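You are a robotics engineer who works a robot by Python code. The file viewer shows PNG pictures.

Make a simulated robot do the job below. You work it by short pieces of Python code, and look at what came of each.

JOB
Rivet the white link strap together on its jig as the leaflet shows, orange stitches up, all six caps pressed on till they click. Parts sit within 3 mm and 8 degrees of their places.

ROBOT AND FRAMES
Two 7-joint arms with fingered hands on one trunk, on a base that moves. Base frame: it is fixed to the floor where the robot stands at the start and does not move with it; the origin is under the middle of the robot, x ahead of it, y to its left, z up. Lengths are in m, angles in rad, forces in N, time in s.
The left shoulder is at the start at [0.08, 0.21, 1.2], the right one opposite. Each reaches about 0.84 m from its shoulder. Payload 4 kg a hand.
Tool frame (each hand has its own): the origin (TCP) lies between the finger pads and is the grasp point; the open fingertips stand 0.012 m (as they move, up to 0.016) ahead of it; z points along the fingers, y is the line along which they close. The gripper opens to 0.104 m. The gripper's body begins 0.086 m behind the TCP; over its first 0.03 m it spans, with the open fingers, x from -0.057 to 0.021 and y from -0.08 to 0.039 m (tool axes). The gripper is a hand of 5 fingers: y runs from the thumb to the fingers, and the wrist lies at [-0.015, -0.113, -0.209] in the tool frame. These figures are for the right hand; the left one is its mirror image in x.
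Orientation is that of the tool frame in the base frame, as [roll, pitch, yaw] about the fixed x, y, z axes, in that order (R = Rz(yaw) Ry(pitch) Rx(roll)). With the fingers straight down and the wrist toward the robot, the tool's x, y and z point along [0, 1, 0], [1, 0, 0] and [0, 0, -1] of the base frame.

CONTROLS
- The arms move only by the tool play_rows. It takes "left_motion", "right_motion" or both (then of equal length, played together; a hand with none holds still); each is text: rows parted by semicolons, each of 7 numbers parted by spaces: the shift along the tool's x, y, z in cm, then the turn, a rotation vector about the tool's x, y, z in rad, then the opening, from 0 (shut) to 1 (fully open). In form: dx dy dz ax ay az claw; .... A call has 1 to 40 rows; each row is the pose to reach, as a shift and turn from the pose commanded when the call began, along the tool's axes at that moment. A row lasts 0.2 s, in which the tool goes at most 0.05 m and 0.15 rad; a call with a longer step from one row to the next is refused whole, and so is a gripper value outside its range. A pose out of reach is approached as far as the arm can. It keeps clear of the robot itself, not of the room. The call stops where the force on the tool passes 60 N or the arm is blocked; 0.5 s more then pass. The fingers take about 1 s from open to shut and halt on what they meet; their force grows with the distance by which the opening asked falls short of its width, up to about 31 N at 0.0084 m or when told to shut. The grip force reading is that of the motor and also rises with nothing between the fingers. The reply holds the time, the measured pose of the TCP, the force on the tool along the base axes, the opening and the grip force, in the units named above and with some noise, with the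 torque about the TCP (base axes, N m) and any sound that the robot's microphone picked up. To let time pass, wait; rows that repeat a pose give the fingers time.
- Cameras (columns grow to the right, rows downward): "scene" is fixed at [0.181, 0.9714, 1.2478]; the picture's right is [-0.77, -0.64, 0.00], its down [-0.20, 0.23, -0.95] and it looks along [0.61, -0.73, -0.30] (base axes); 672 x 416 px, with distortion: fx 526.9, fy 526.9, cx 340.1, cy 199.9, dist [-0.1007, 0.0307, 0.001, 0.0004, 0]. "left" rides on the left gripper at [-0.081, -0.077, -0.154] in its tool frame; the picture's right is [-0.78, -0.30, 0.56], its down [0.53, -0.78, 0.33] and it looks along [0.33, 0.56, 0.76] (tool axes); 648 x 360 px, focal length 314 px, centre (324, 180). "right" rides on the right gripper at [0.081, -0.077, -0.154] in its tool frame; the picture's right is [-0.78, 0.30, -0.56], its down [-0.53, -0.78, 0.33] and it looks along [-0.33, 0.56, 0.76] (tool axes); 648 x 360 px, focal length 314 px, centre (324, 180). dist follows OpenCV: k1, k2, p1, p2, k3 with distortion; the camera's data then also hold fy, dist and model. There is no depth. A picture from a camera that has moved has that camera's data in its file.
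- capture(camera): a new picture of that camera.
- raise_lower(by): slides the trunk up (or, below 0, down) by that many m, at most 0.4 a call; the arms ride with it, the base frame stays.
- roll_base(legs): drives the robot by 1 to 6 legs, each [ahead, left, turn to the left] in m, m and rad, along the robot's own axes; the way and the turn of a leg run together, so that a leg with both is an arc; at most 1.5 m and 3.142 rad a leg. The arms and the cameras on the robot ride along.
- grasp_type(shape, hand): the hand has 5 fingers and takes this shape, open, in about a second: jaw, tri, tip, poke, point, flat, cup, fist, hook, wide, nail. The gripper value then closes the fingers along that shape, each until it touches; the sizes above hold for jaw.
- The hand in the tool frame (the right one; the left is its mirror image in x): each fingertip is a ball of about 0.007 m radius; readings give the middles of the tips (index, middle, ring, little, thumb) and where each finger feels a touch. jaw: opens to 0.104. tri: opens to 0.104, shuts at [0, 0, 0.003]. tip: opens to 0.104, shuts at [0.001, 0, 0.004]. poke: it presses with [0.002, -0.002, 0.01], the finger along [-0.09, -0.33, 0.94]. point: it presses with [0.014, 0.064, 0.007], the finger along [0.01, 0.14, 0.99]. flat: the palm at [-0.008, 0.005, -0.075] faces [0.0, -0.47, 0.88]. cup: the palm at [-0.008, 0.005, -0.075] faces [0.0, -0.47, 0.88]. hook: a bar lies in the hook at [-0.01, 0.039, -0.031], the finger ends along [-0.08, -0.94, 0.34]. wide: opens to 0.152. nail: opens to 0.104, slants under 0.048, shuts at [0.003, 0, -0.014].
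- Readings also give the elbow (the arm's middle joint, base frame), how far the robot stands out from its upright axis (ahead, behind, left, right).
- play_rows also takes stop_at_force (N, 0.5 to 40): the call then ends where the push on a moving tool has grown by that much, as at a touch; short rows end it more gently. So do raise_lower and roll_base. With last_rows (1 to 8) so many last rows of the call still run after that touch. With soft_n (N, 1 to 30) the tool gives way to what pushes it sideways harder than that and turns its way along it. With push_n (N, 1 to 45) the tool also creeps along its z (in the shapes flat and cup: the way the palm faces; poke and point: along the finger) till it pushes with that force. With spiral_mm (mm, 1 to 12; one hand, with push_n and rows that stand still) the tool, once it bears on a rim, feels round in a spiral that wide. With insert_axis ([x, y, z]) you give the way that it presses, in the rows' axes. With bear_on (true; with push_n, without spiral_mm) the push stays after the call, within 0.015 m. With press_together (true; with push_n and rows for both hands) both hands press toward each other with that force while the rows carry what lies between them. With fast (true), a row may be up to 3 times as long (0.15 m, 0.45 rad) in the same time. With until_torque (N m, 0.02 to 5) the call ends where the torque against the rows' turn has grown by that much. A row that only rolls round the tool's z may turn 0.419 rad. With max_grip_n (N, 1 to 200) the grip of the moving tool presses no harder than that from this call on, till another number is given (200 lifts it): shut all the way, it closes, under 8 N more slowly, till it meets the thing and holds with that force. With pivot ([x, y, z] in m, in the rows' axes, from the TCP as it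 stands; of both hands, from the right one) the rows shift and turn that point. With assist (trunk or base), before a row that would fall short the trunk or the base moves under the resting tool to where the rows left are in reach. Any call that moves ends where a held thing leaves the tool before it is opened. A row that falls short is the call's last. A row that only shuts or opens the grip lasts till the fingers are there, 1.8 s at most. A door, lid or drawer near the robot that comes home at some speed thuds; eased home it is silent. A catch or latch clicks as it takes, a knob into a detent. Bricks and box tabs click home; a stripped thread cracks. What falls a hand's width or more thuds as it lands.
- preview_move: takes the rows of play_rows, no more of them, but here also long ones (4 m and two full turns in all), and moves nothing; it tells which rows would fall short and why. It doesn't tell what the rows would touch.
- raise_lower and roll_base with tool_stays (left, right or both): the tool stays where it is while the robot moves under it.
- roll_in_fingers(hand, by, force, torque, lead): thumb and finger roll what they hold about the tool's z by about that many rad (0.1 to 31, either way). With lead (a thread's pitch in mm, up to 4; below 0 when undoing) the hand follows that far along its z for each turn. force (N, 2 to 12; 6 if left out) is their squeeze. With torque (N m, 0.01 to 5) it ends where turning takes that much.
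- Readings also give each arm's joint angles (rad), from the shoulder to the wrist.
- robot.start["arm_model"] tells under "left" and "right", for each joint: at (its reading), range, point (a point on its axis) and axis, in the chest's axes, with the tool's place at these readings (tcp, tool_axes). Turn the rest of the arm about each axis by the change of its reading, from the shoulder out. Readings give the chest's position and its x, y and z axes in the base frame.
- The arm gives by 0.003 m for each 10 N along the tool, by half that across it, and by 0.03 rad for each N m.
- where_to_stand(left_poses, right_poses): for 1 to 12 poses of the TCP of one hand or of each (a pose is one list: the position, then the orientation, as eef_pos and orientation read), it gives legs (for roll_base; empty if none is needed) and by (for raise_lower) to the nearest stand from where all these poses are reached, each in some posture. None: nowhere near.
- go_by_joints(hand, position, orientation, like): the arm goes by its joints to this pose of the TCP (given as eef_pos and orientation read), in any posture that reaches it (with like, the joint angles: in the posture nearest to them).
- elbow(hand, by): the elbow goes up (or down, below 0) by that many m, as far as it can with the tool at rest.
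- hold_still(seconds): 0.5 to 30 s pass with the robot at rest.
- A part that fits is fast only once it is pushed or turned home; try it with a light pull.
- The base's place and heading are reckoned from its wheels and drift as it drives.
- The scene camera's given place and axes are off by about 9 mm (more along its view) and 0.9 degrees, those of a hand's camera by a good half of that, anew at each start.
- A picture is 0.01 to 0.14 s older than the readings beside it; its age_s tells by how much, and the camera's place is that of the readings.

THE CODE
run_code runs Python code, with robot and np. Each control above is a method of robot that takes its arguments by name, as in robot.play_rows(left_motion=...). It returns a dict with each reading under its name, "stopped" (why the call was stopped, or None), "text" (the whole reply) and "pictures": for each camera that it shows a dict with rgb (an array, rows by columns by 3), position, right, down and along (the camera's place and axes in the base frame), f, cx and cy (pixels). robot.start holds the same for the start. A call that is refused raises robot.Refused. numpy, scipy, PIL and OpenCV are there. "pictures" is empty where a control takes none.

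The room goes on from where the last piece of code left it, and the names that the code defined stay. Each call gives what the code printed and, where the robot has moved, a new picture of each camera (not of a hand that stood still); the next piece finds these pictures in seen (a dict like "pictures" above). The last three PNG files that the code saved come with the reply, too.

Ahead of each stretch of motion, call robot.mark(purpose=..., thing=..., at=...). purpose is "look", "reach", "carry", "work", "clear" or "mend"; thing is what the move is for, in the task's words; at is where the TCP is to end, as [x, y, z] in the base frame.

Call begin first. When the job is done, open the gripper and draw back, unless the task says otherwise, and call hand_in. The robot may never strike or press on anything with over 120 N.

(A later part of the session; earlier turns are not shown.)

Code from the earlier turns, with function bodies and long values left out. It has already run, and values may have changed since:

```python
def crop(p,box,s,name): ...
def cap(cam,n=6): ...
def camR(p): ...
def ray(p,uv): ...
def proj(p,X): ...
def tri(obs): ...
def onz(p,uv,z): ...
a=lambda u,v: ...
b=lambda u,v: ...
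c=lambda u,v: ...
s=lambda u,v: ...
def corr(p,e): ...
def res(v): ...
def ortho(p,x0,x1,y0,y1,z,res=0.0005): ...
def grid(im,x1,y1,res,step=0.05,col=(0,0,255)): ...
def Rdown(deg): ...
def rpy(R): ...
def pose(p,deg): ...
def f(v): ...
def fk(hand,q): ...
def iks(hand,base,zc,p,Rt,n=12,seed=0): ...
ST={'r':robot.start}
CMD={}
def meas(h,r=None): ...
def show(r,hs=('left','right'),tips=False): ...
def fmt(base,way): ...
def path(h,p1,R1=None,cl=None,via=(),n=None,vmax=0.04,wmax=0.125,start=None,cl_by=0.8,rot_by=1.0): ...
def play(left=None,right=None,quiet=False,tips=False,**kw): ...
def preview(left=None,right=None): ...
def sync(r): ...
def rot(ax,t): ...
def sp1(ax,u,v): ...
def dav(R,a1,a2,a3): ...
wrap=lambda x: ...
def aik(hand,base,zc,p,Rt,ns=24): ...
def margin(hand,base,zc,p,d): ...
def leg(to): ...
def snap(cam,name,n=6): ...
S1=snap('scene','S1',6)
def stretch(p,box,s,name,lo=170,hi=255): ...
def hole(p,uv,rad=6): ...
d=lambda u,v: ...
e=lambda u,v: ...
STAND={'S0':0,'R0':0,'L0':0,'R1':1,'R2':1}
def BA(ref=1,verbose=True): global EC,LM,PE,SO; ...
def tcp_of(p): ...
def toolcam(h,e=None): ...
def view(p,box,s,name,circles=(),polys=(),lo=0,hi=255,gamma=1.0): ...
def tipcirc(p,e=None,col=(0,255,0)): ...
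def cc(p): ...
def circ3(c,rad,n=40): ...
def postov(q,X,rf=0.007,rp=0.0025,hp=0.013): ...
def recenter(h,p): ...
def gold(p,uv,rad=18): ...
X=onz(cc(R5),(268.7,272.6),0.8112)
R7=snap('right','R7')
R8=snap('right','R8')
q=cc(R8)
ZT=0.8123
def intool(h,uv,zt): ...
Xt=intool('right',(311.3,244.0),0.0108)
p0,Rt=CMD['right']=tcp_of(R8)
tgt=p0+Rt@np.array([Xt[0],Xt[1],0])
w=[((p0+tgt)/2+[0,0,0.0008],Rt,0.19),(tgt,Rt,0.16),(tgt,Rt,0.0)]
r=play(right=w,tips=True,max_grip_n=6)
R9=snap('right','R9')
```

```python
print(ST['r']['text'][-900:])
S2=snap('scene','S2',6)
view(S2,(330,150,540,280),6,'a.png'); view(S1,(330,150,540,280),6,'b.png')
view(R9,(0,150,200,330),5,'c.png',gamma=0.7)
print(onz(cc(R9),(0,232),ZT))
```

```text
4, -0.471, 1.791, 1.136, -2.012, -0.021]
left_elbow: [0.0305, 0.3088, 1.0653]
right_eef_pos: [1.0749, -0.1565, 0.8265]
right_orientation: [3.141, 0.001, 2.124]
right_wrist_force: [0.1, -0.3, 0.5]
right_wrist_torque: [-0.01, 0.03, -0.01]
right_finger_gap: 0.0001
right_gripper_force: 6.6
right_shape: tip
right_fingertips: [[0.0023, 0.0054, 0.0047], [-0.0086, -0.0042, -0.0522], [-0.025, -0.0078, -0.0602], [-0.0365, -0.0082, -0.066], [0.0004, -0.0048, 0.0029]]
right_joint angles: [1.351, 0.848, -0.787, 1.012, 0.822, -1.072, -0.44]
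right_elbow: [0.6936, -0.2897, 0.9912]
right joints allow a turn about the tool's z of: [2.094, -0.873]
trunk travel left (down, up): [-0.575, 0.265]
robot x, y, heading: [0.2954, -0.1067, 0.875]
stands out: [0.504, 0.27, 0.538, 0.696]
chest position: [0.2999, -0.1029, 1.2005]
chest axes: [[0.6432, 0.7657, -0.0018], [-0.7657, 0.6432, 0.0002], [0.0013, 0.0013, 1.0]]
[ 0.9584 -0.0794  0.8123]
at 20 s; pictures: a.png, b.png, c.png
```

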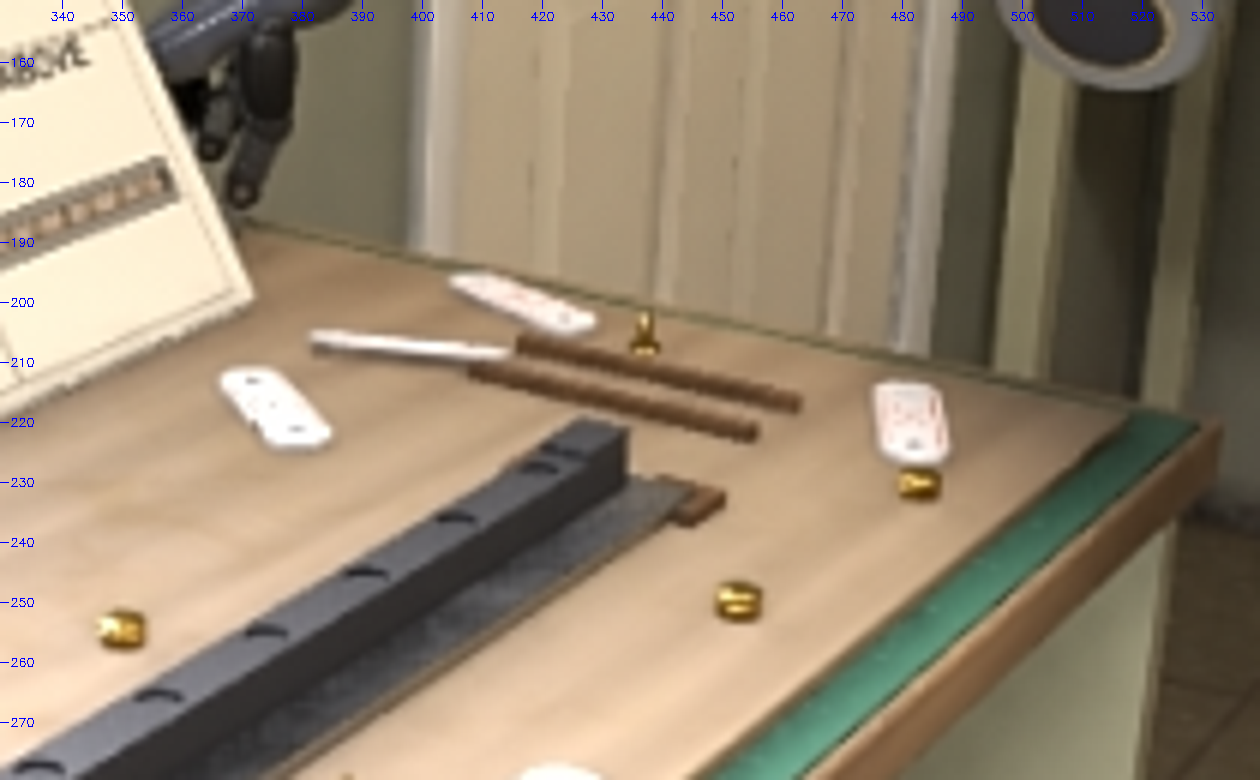

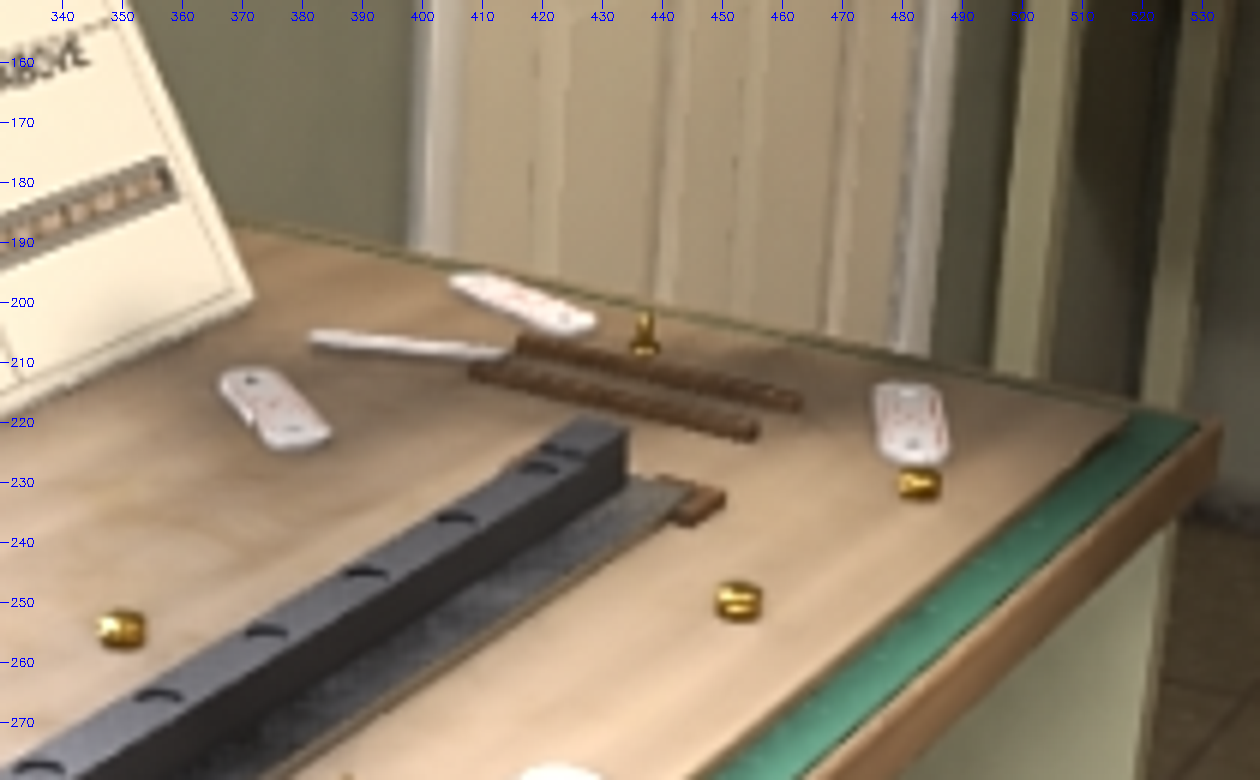

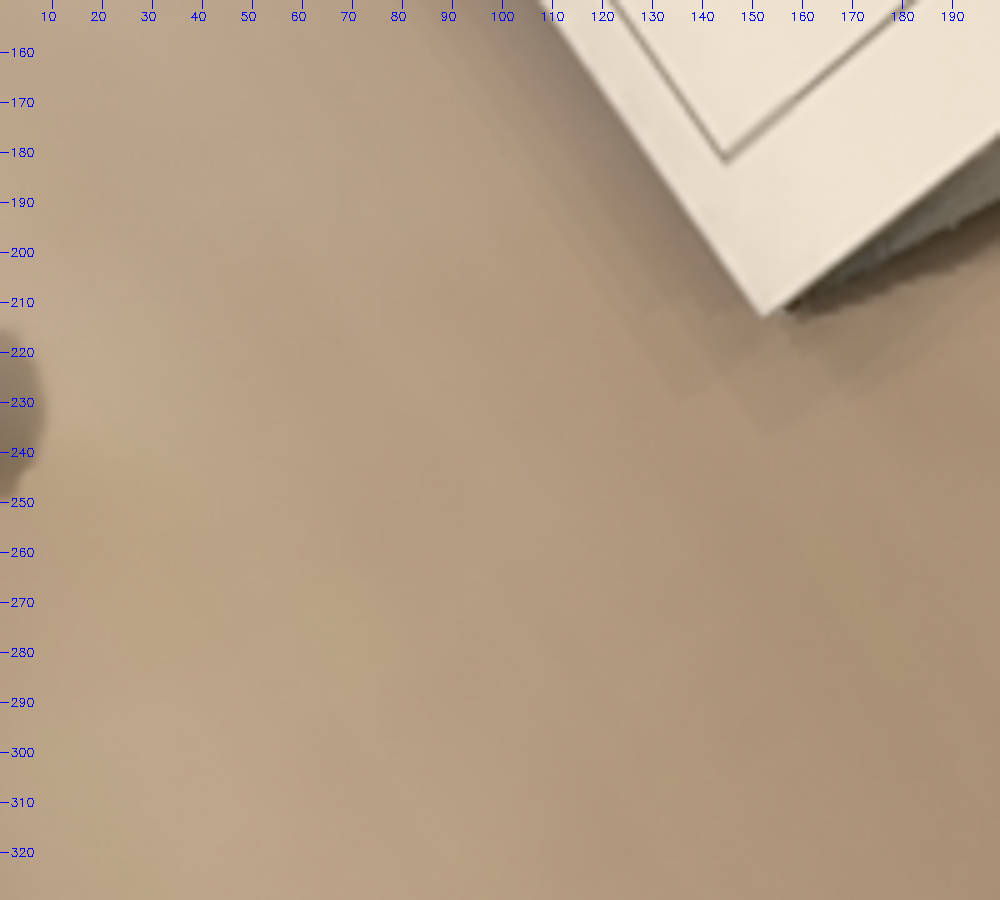

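```python
df=np.abs(S2['rgb']-S1['rgb']).max(2)
crop(np.clip(df*4,0,255),(0,0,672,416),2.2,'a.png')
view(R9,(250,90,480,360),4.5,'b.png',gamma=0.5)
view(S2,(380,180,672,416),4.5,'c.png',gamma=0.8)
```

```text
at 20 s; pictures: a.png, b.png, c.png
```

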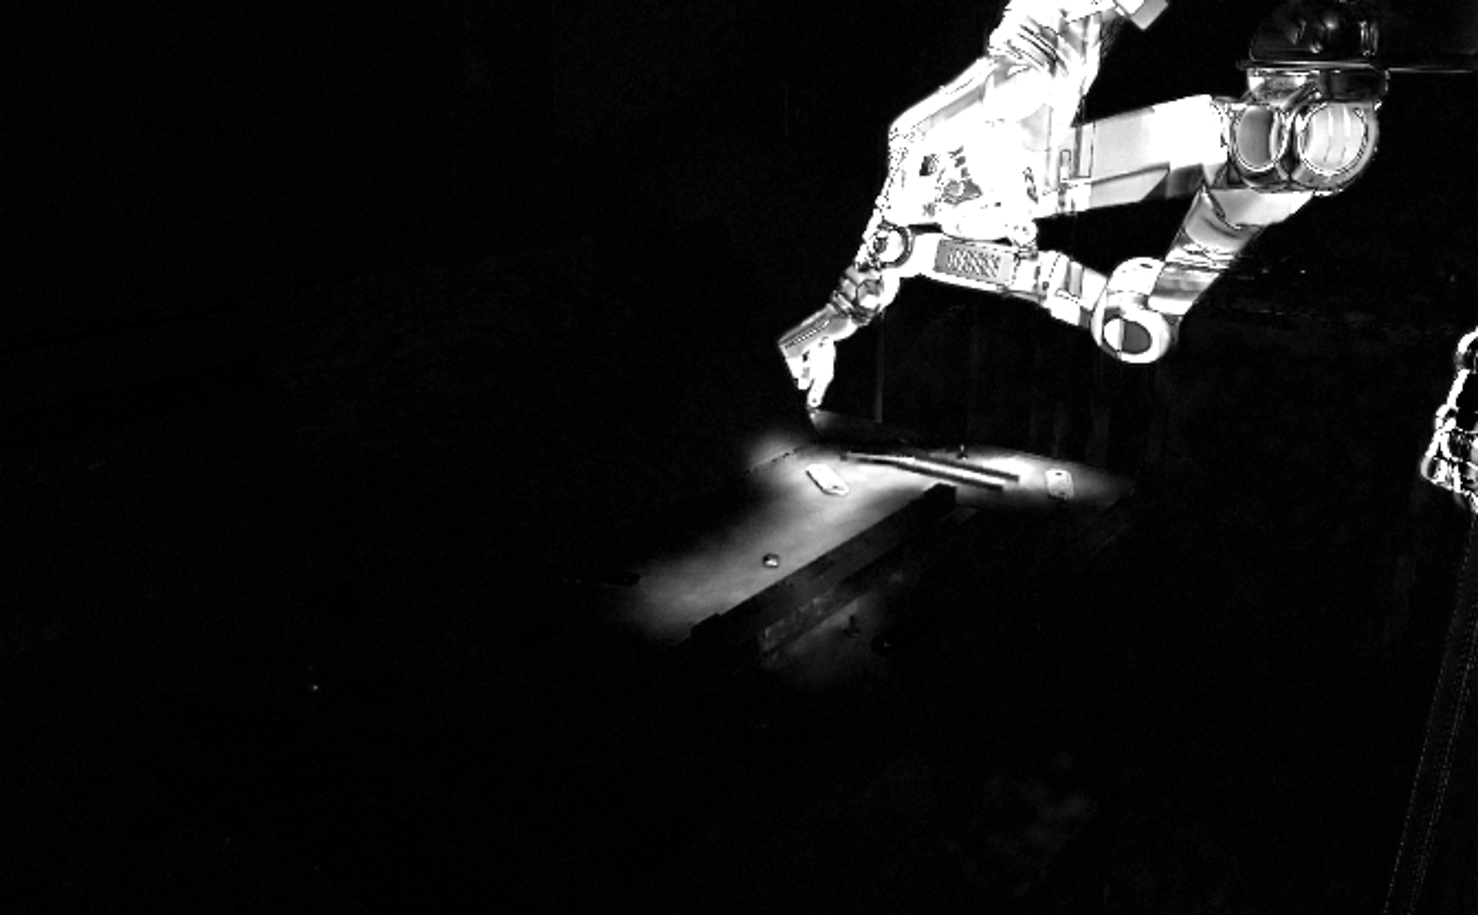

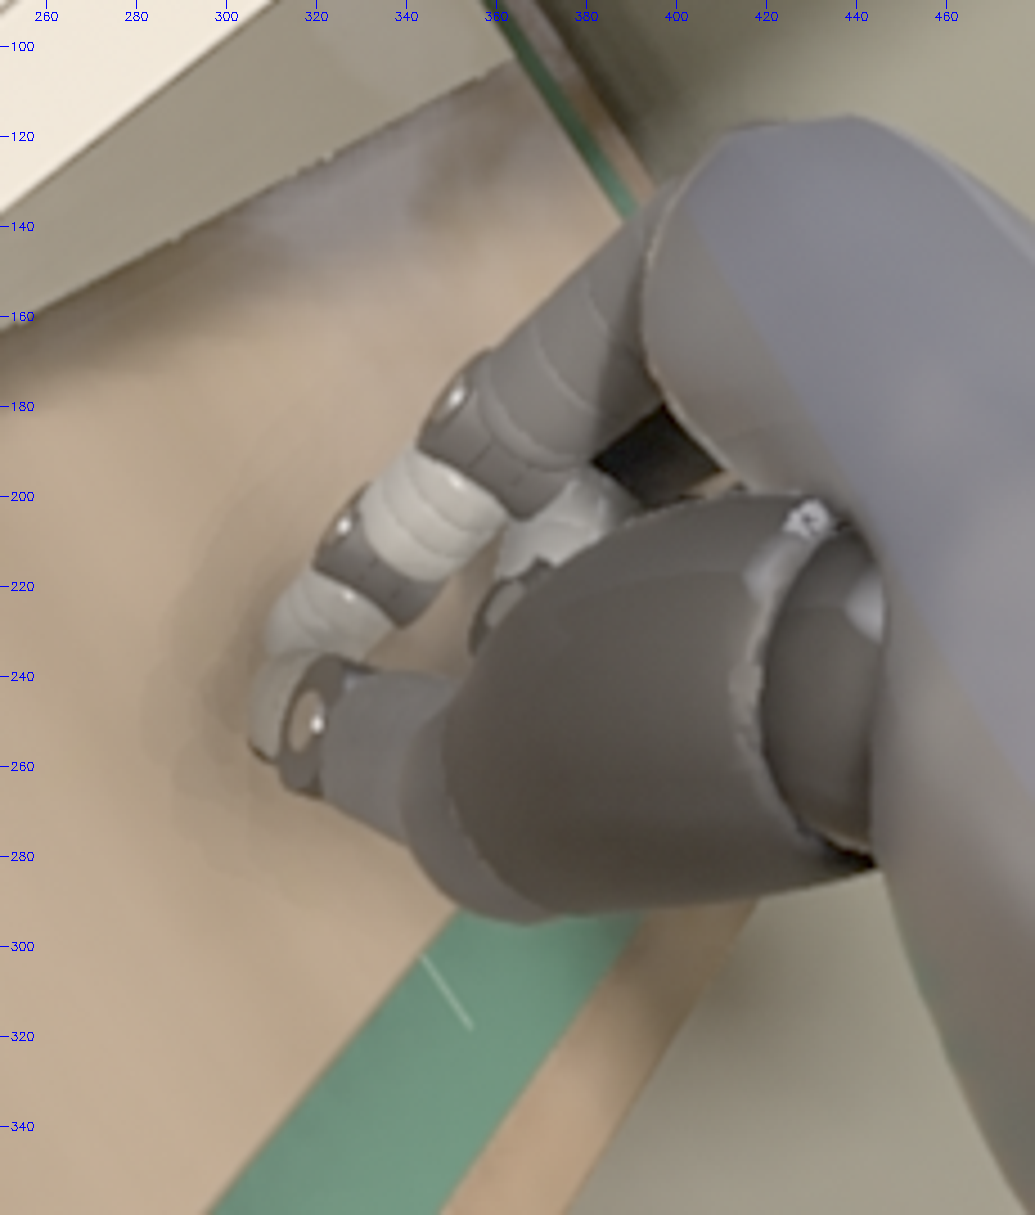

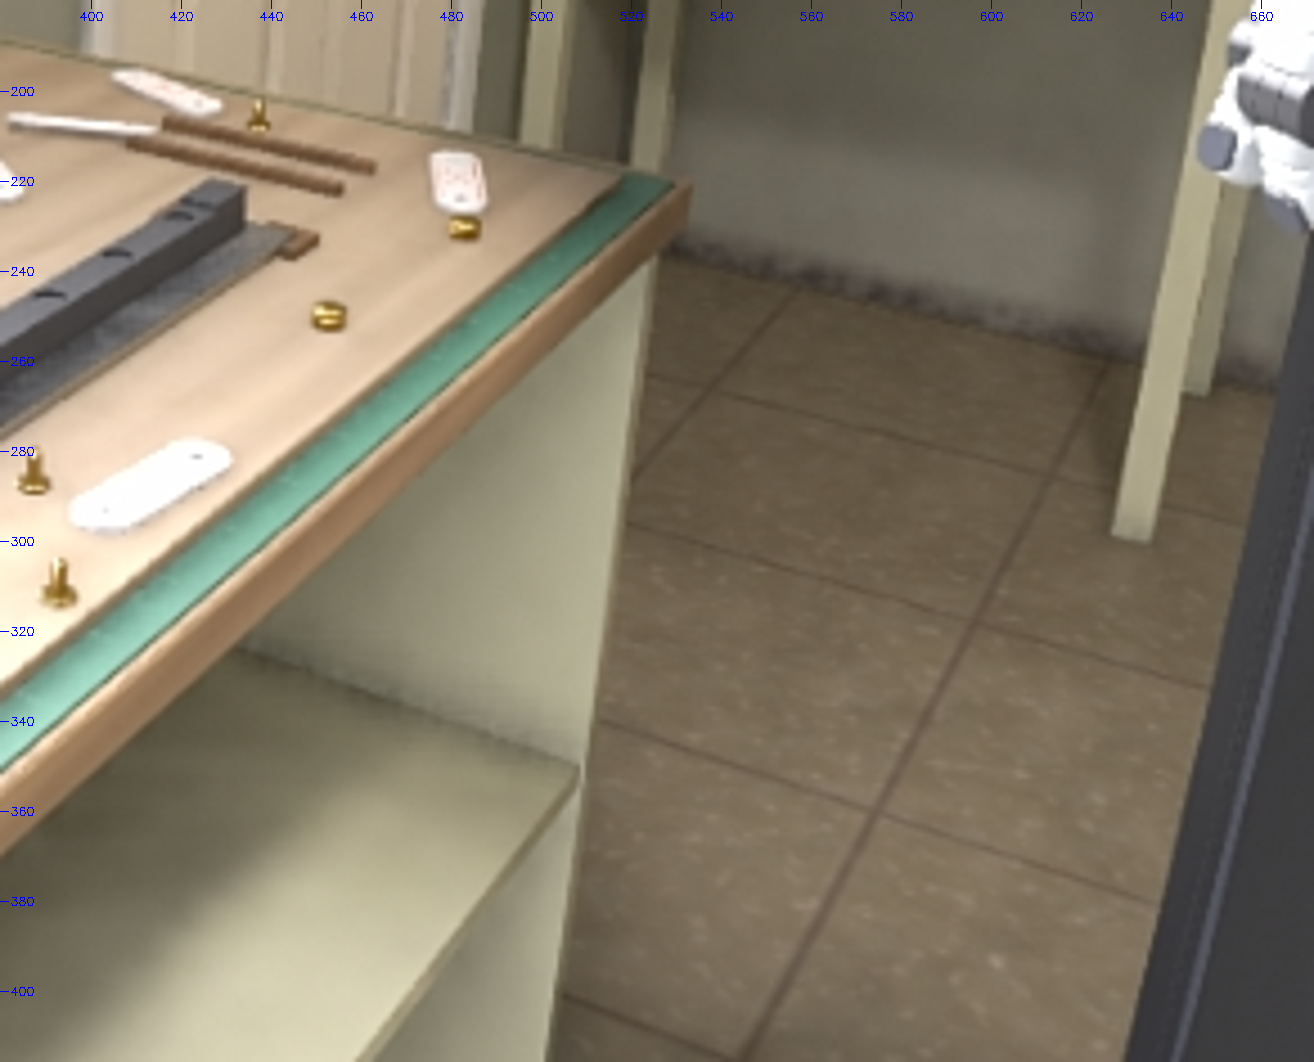

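```python
robot.mark(purpose='mend',thing='rivet post that slipped from the pinch',at=[1.12,-0.225,0.90])
w=path('right',[1.12,-0.225,0.90],Rdown(32),0.25,via=[[1.077,-0.156,0.89]],vmax=0.03,cl_by=1.0)
w=[(p,R,c_ if i>1 else 0.0) for i,(p,R,c_) in enumerate(w)]
r=play(right=w,tips=True); print([l for l in r['text'].split('\n') if 'sound' in l or 'heard' in l])
R10=snap('right','R10'); STAND['R10']=1
crop(R10,(0,0,648,360),2.2,'a.png')
```

```text
t 22.0 stopped None {}
  right [ 1.1185 -0.2241  0.901 ] dir 31.75 z [ 0.001  0.    -1.   ] F [0.1, 0.8, 0.0] gap 0.0253 g 0.1 q [ 1.34  1.08 -0.67  0.79  0.94 -1.18 -0.6 ] el [0.7326, -0.3044, 1.0461]
    [[0.0, 0.0194, 0.0042], [-0.0089, -0.0042, -0.0492], [-0.025, -0.006, -0.0549], [-0.0363, -0.0081, -0.0622], [-0.0004, -0.021, 0.0034]]
[]
at 22 s; pictures: scene, right, a.png
```

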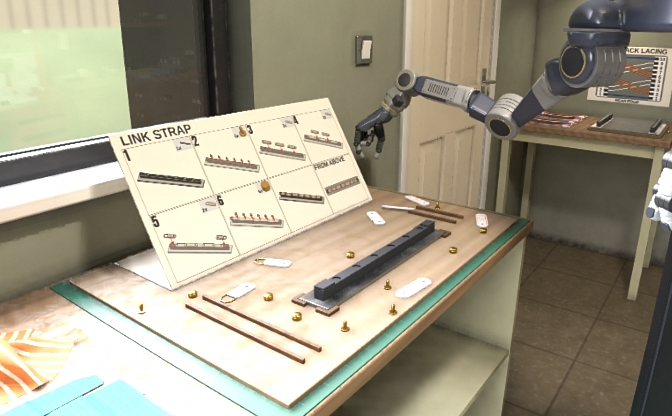

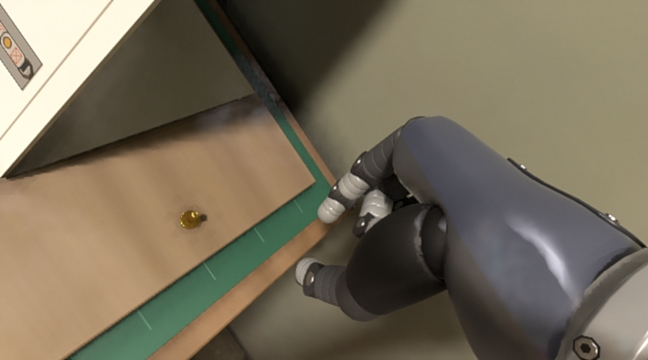

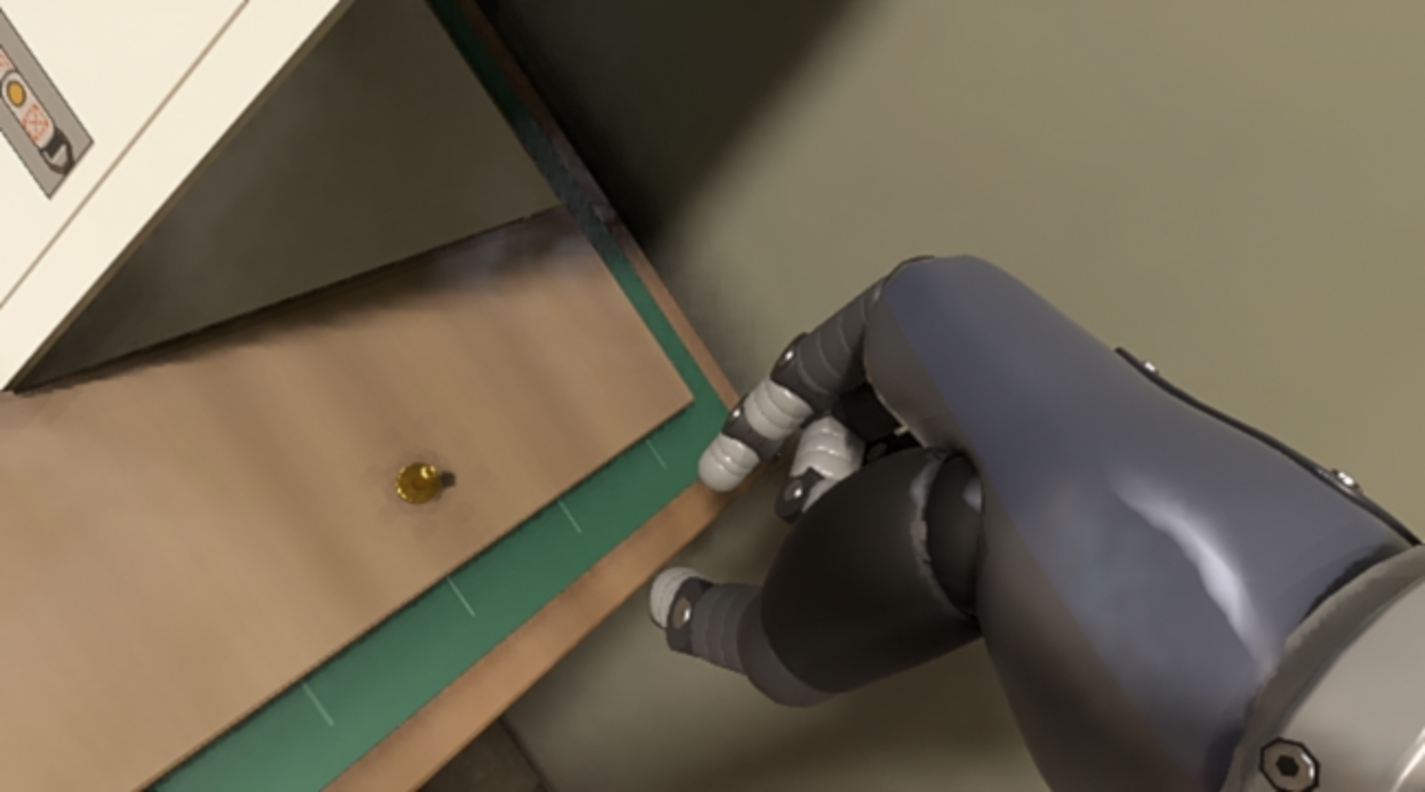

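```python
# model-based fit of a post's outline
def post_model(q,X,rf=0.007,tf=0.0025,rp=0.003,hp=0.0155):
    return [(proj(q,circ3(X,rf)),(0,255,0)),(proj(q,circ3(X+[0,0,tf],rf)),(0,255,0)),(proj(q,circ3(X+[0,0,tf],rp)),(255,0,0)),(proj(q,circ3(X+[0,0,hp],rp*0.7)),(255,0,0))]
q=cc(R10); X=onz(q,(189.3,219.3),ZT+0.0012); X[2]=ZT; print(X)
view(R10,(170,203,215,236),22,'a.png',polys=post_model(q,X),gamma=0.6)
recenter('right',R10); Rt=Rdown(36); tgt=X-Rt[:,0]*0.002+[0,0,0.0155]
robot.mark(purpose='mend',thing='rivet post that slipped from the pinch',at=[float(v) for v in tgt])
w=path('right',tgt,Rt,0.2,via=[tgt+[0,0,0.055],tgt+[0,0,0.04]],vmax=0.022)
r=play(right=w,tips=True)
R11=snap('right','R11'); STAND['R11']=1; print(tcp_of(R11)[0],tgt)
q=cc(R11); view(R11,(280,200,350,285),12,'b.png',tipcirc(R11),post_model(q,X),gamma=0.7)
```

```text
[ 1.0842 -0.1678  0.8123]
t 23.9 stopped None {}
  right [ 1.0868 -0.1696  0.8297] dir 36.22 z [ 0.    -0.005 -1.   ] F [-0.3, -0.2, -0.3] gap 0.0208 g 0.1 q [ 1.33  0.9  -0.74  0.9   0.91 -1.09 -0.61] el [0.7057, -0.2876, 1.0012]
    [[-0.0002, 0.0166, 0.0041], [-0.0092, -0.0048, -0.0474], [-0.025, -0.006, -0.0549], [-0.0363, -0.0081, -0.0622], [0.0001, -0.0186, 0.003]]
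[ 1.0868 -0.1693  0.8287] [ 1.0854 -0.1694  0.8278]
at 24 s; pictures: scene, right, a.png, b.png
```

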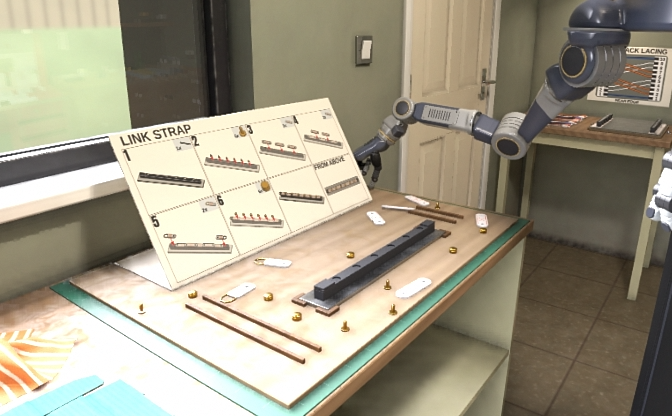

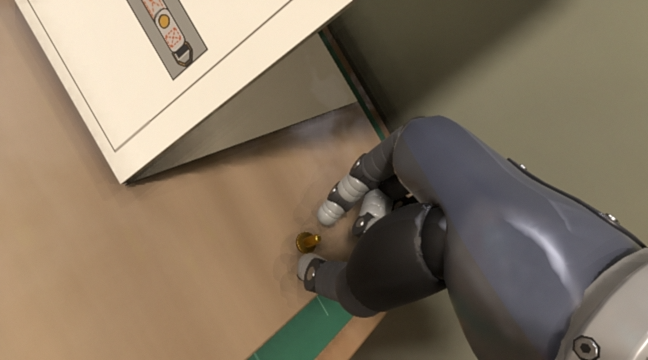

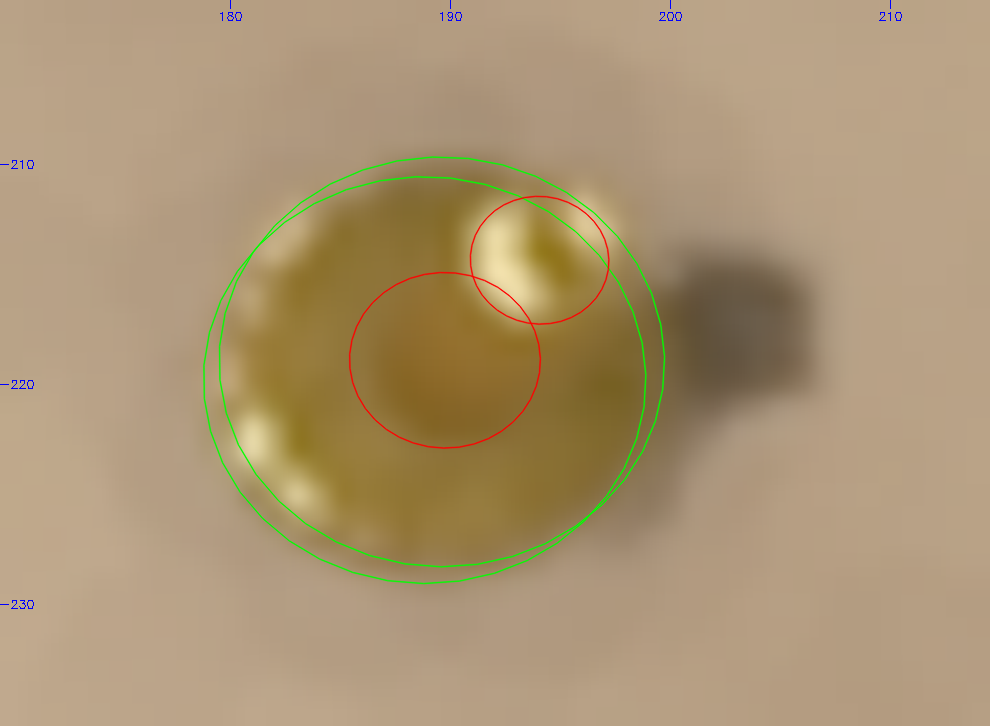

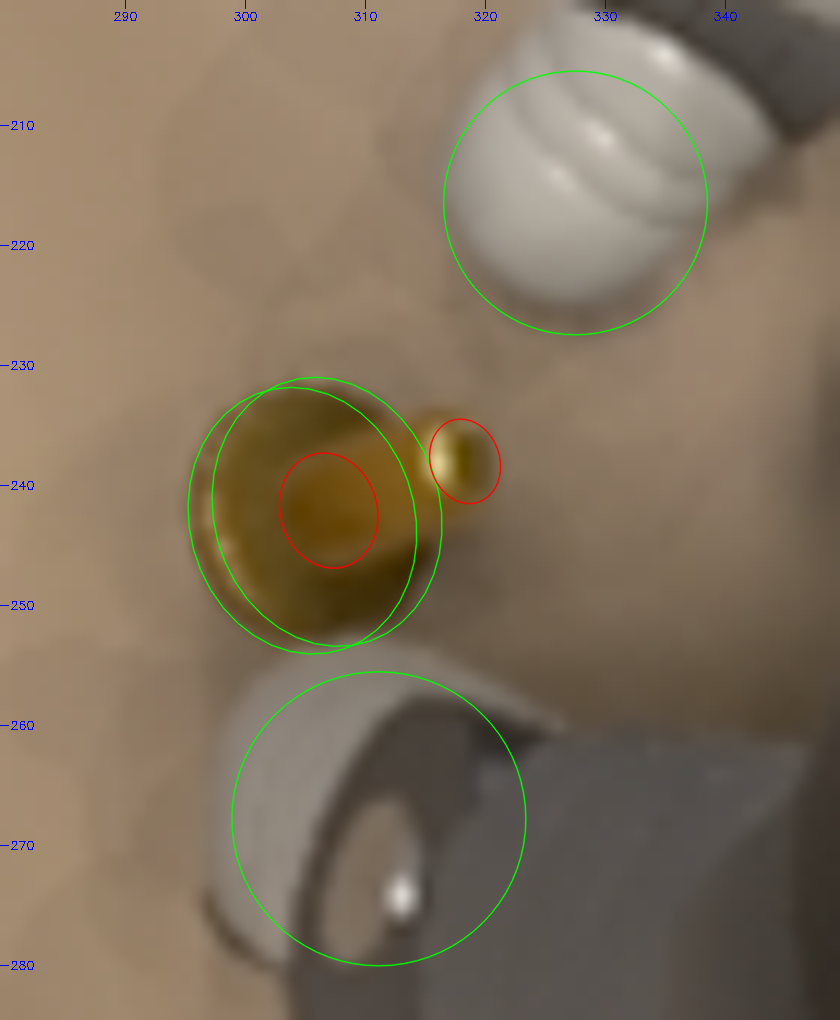

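```python
P_,R_=tcp_of(R11); print(R_.T@(X-P_))
p0,Rt=CMD['right']; p1=p0+[0,0,-0.001]
r=play(right=[(p1,Rt,0.14),(p1,Rt,0.085),(p1,Rt,0.085)],tips=True)
R12=snap('right','R12'); STAND['R12']=1; P_,R_=tcp_of(R12); print(P_,R_.T@(X-P_))
q=cc(R12); view(R12,(285,205,345,275),14,'a.png',tipcirc(R12),post_model(q,X),gamma=0.6)
view(R12,(285,205,345,275),14,'b.png',gamma=0.6)
```

```text
[ 0.0028 -0.0012  0.0164]
t 25.4 stopped None {'right_touch': [[0.0026, 0.0021, 0.0025], None, None, None, [0.0034, -0.0031, 0.0029]]}
  right [ 1.0876 -0.17    0.8281] dir 36.22 z [ 0.    -0.005 -1.   ] F [0.2, -0.4, 0.7] gap 0.0071 g 2.2 q [ 1.33  0.9  -0.74  0.89  0.91 -1.09 -0.62] el [0.7057, -0.2876, 1.0012]
    [[0.0008, 0.0095, 0.0033], [-0.0087, -0.0035, -0.0517], [-0.0247, -0.0068, -0.0597], [-0.0362, -0.0081, -0.0649], [0.0001, -0.0089, 0.0018]]
[ 1.088  -0.1694  0.8286] [ 0.0036 -0.002   0.0163]
at 25 s; pictures: scene, right, a.png, b.png
```

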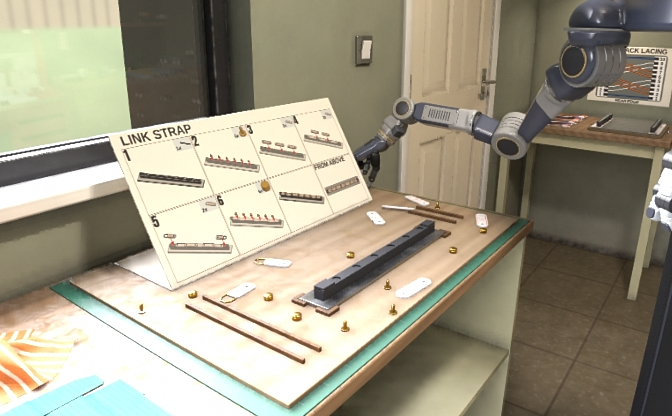

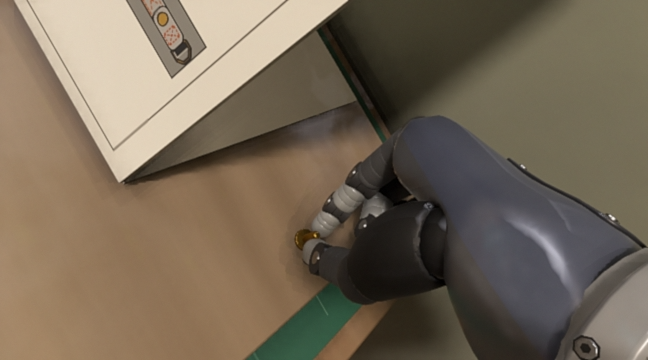

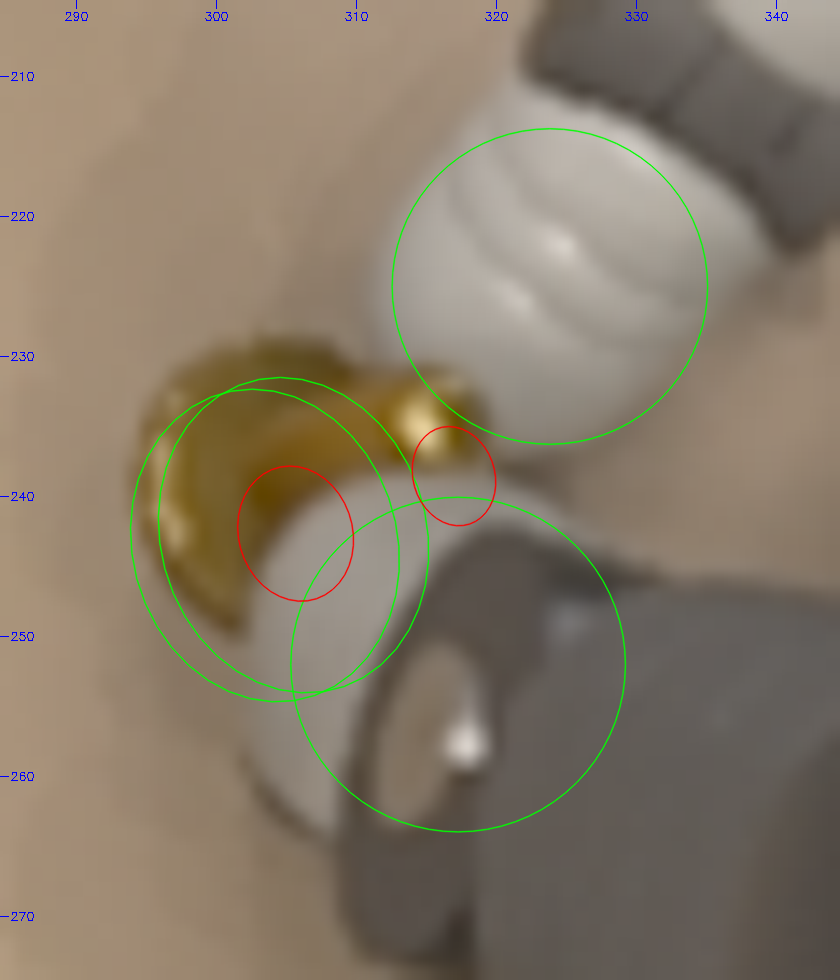

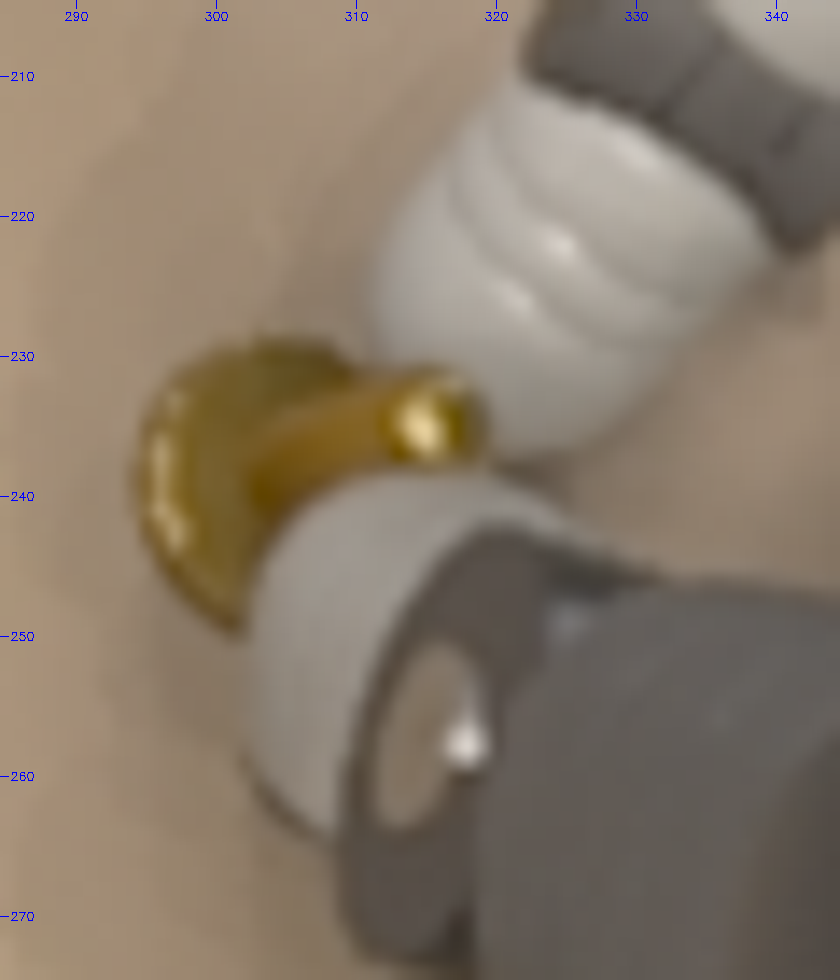

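```python
recenter('right',R12); p0,Rt=CMD['right']
Xt=intool('right',(304.3,239.6),0.0151); print(Xt)
p1=p0+Rt@np.array([Xt[0]-0.001,Xt[1],0]); p1[2]=0.8262; print(p1)
r=play(right=[(p0,Rt,0.13),((p0+p1)/2,Rt,0.14),(p1,Rt,0.14),(p1,Rt,0.14),(p1,Rt,0.08),(p1,Rt,0.08)],tips=True)
R13=snap('right','R13'); STAND['R13']=1; P_,R_=tcp_of(R13); print(P_)
view(R13,(285,205,345,275),14,'b.png',gamma=0.6)
```

```text
[ 0.0046 -0.0001  0.0151]
[ 1.0858 -0.1666  0.8262]
t 28.0 stopped None {'right_touch': [[0.0015, 0.0049, 0.0016], None, None, None, [0.0004, -0.0016, 0.0017]]}
  right [ 1.0847 -0.1667  0.8265] dir 36.22 z [ 0.    -0.005 -1.   ] F [0.8, 0.1, 0.5] gap 0.0117 g 5.9 q [ 1.33  0.89 -0.74  0.91  0.9  -1.08 -0.61] el [0.7061, -0.288, 0.9992]
    [[0.0008, 0.0095, 0.0033], [-0.0093, -0.0041, -0.0534], [-0.0247, -0.0068, -0.0617], [-0.0364, -0.0071, -0.066], [0.001, -0.0078, 0.0022]]
[ 1.0856 -0.1688  0.8257]
at 28 s; pictures: scene, right, b.png
```

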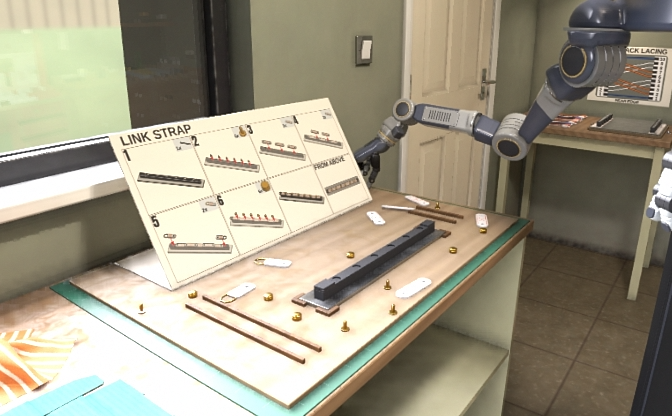

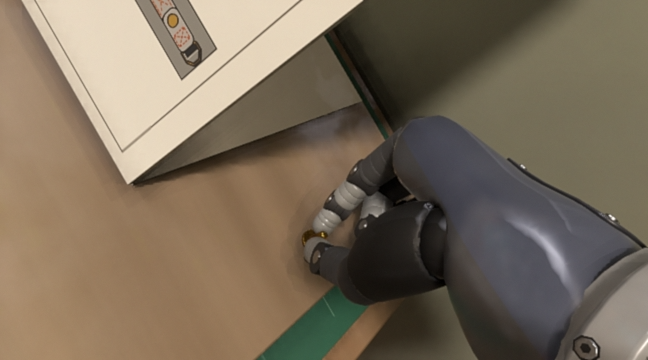

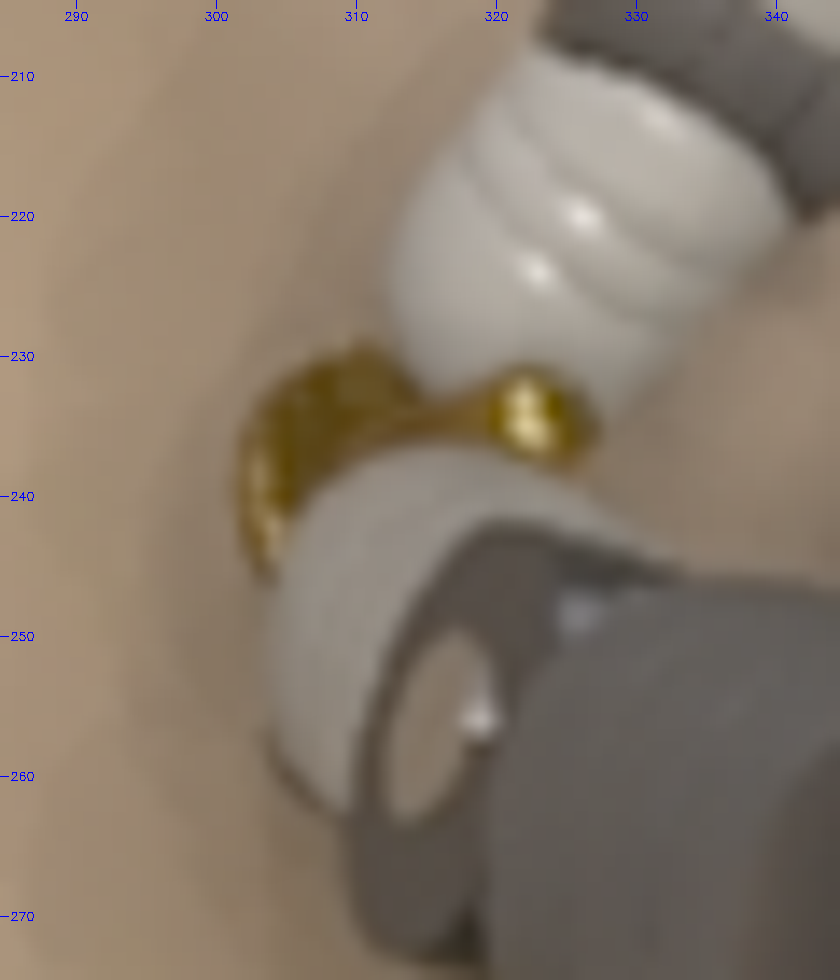

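```python
bs=(0.2999,-0.103,0.872)
for nm,p in (('j6',(0.764,0.049,0.85)),('j5',(0.76,0.109,0.85)),('E',(0.84,-0.162,0.826))):
    print(nm,[(d_,round(margin('right',bs,1.2,p,d_),2)) for d_ in (0,20,36,50,70,90)])
robot.mark(purpose='carry',thing='rivet post',at=[0.764,0.049,0.852])
p0,Rt=CMD['right']
r=play(right=[(p0+[0,0,z],Rt,0.08) for z in (0.004,0.012,0.022,0.032)],tips=True)
R14=snap('right','R14'); STAND['R14']=1; P_,R_=tcp_of(R14); print(P_)
view(R14,(285,205,345,275),14,'b.png',gamma=0.6)
```

```text
j6 [(0, np.float64(0.39)), (20, np.float64(0.36)), (36, np.float64(0.34)), (50, np.float64(0.36)), (70, np.float64(0.44)), (90, np.float64(0.46))]
j5 [(0, np.float64(0.48)), (20, np.float64(0.51)), (36, np.float64(0.48)), (50, np.float64(0.48)), (70, np.float64(0.54)), (90, np.float64(0.59))]
E [(0, np.float64(0.36)), (20, np.float64(0.4)), (36, np.float64(0.48)), (50, np.float64(0.56)), (70, np.float64(0.5)), (90, np.float64(0.4))]
t 29.3 stopped None {'right_touch': [[0.0012, 0.0037, 0.0019], None, None, None, [0.0011, -0.0015, 0.0013]]}
  right [ 1.0846 -0.1672  0.8565] dir 36.22 z [ 0.    -0.005 -1.   ] F [0.5, 0.1, 0.1] gap 0.0112 g 6.3 q [ 1.35  0.93 -0.76  0.97  0.91 -1.14 -0.55] el [0.7081, -0.298, 1.0071]
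    [[0.0008, 0.0095, 0.0033], [-0.0089, -0.002, -0.0594], [-0.0253, -0.004, -0.0657], [-0.0369, -0.0062, -0.0708], [0.001, -0.0078, 0.0022]]
[ 1.085  -0.1674  0.8561]
at 29 s; pictures: scene, right, b.png
```

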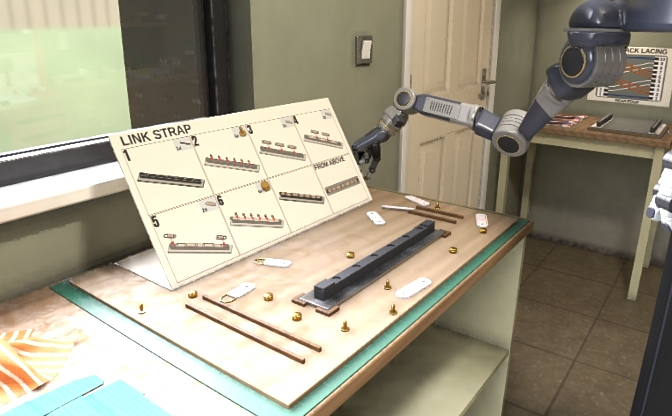

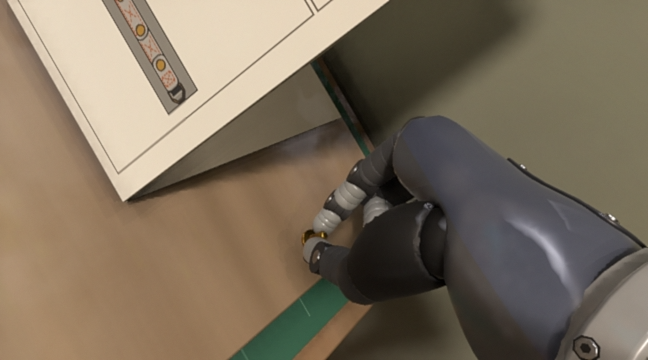

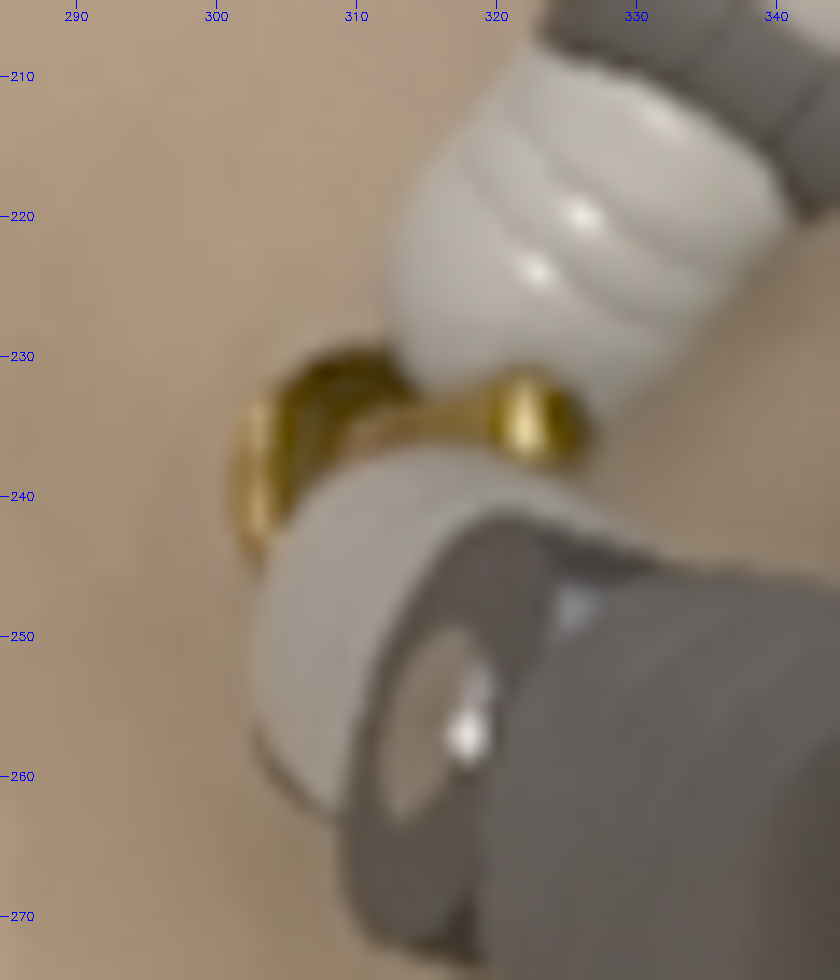

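```python
recenter('right',R14)
w=path('right',[0.764,0.049,0.88],Rdown(8),0.08,via=[[0.93,-0.20,0.92],[0.78,-0.02,0.93]])
print(len(w),preview(right=w)[:200])
r=play(right=w,tips=True)
R15=snap('right','R15'); STAND['R15']=1; P_,R_=tcp_of(R15); print(P_)
crop(R15,(0,0,648,360),2.2,'a.png')
view(R15,(255,205,345,285),12,'b.png',gamma=0.6)
```

```text
15 every row is in reach
right fingertips at the last pose, as now bent (base frame): [[0.773, 0.052, 0.878], [0.763, 0.04, 0.94], [0.763, 0.024, 0.947], [0.763, 0.012, 0.952], [0.756, 0.049, 0.879]]
t 32.8 stopped None {'right_touch': [[0.0015, 0.0044, 0.0031], None, None, None, [-0.0004, -0.0026, 0.0032]]}
  right [0.7618 0.0498 0.8811] dir 7.92 z [-0.001  0.006 -1.   ] F [-0.8, -0.4, 0.7] gap 0.0068 g 1.6 q [ 1.02  0.24 -1.2   2.1  -0.29 -1.78  0.83] el [0.5677, -0.2082, 0.9048]
    [[0.0016, 0.0099, 0.0044], [-0.0089, -0.0037, -0.0542], [-0.0256, -0.0056, -0.0617], [-0.0352, -0.0073, -0.0673], [0.0004, -0.0086, 0.0027]]
[0.762  0.0494 0.8821]
at 33 s; pictures: scene, right, a.png, b.png
```

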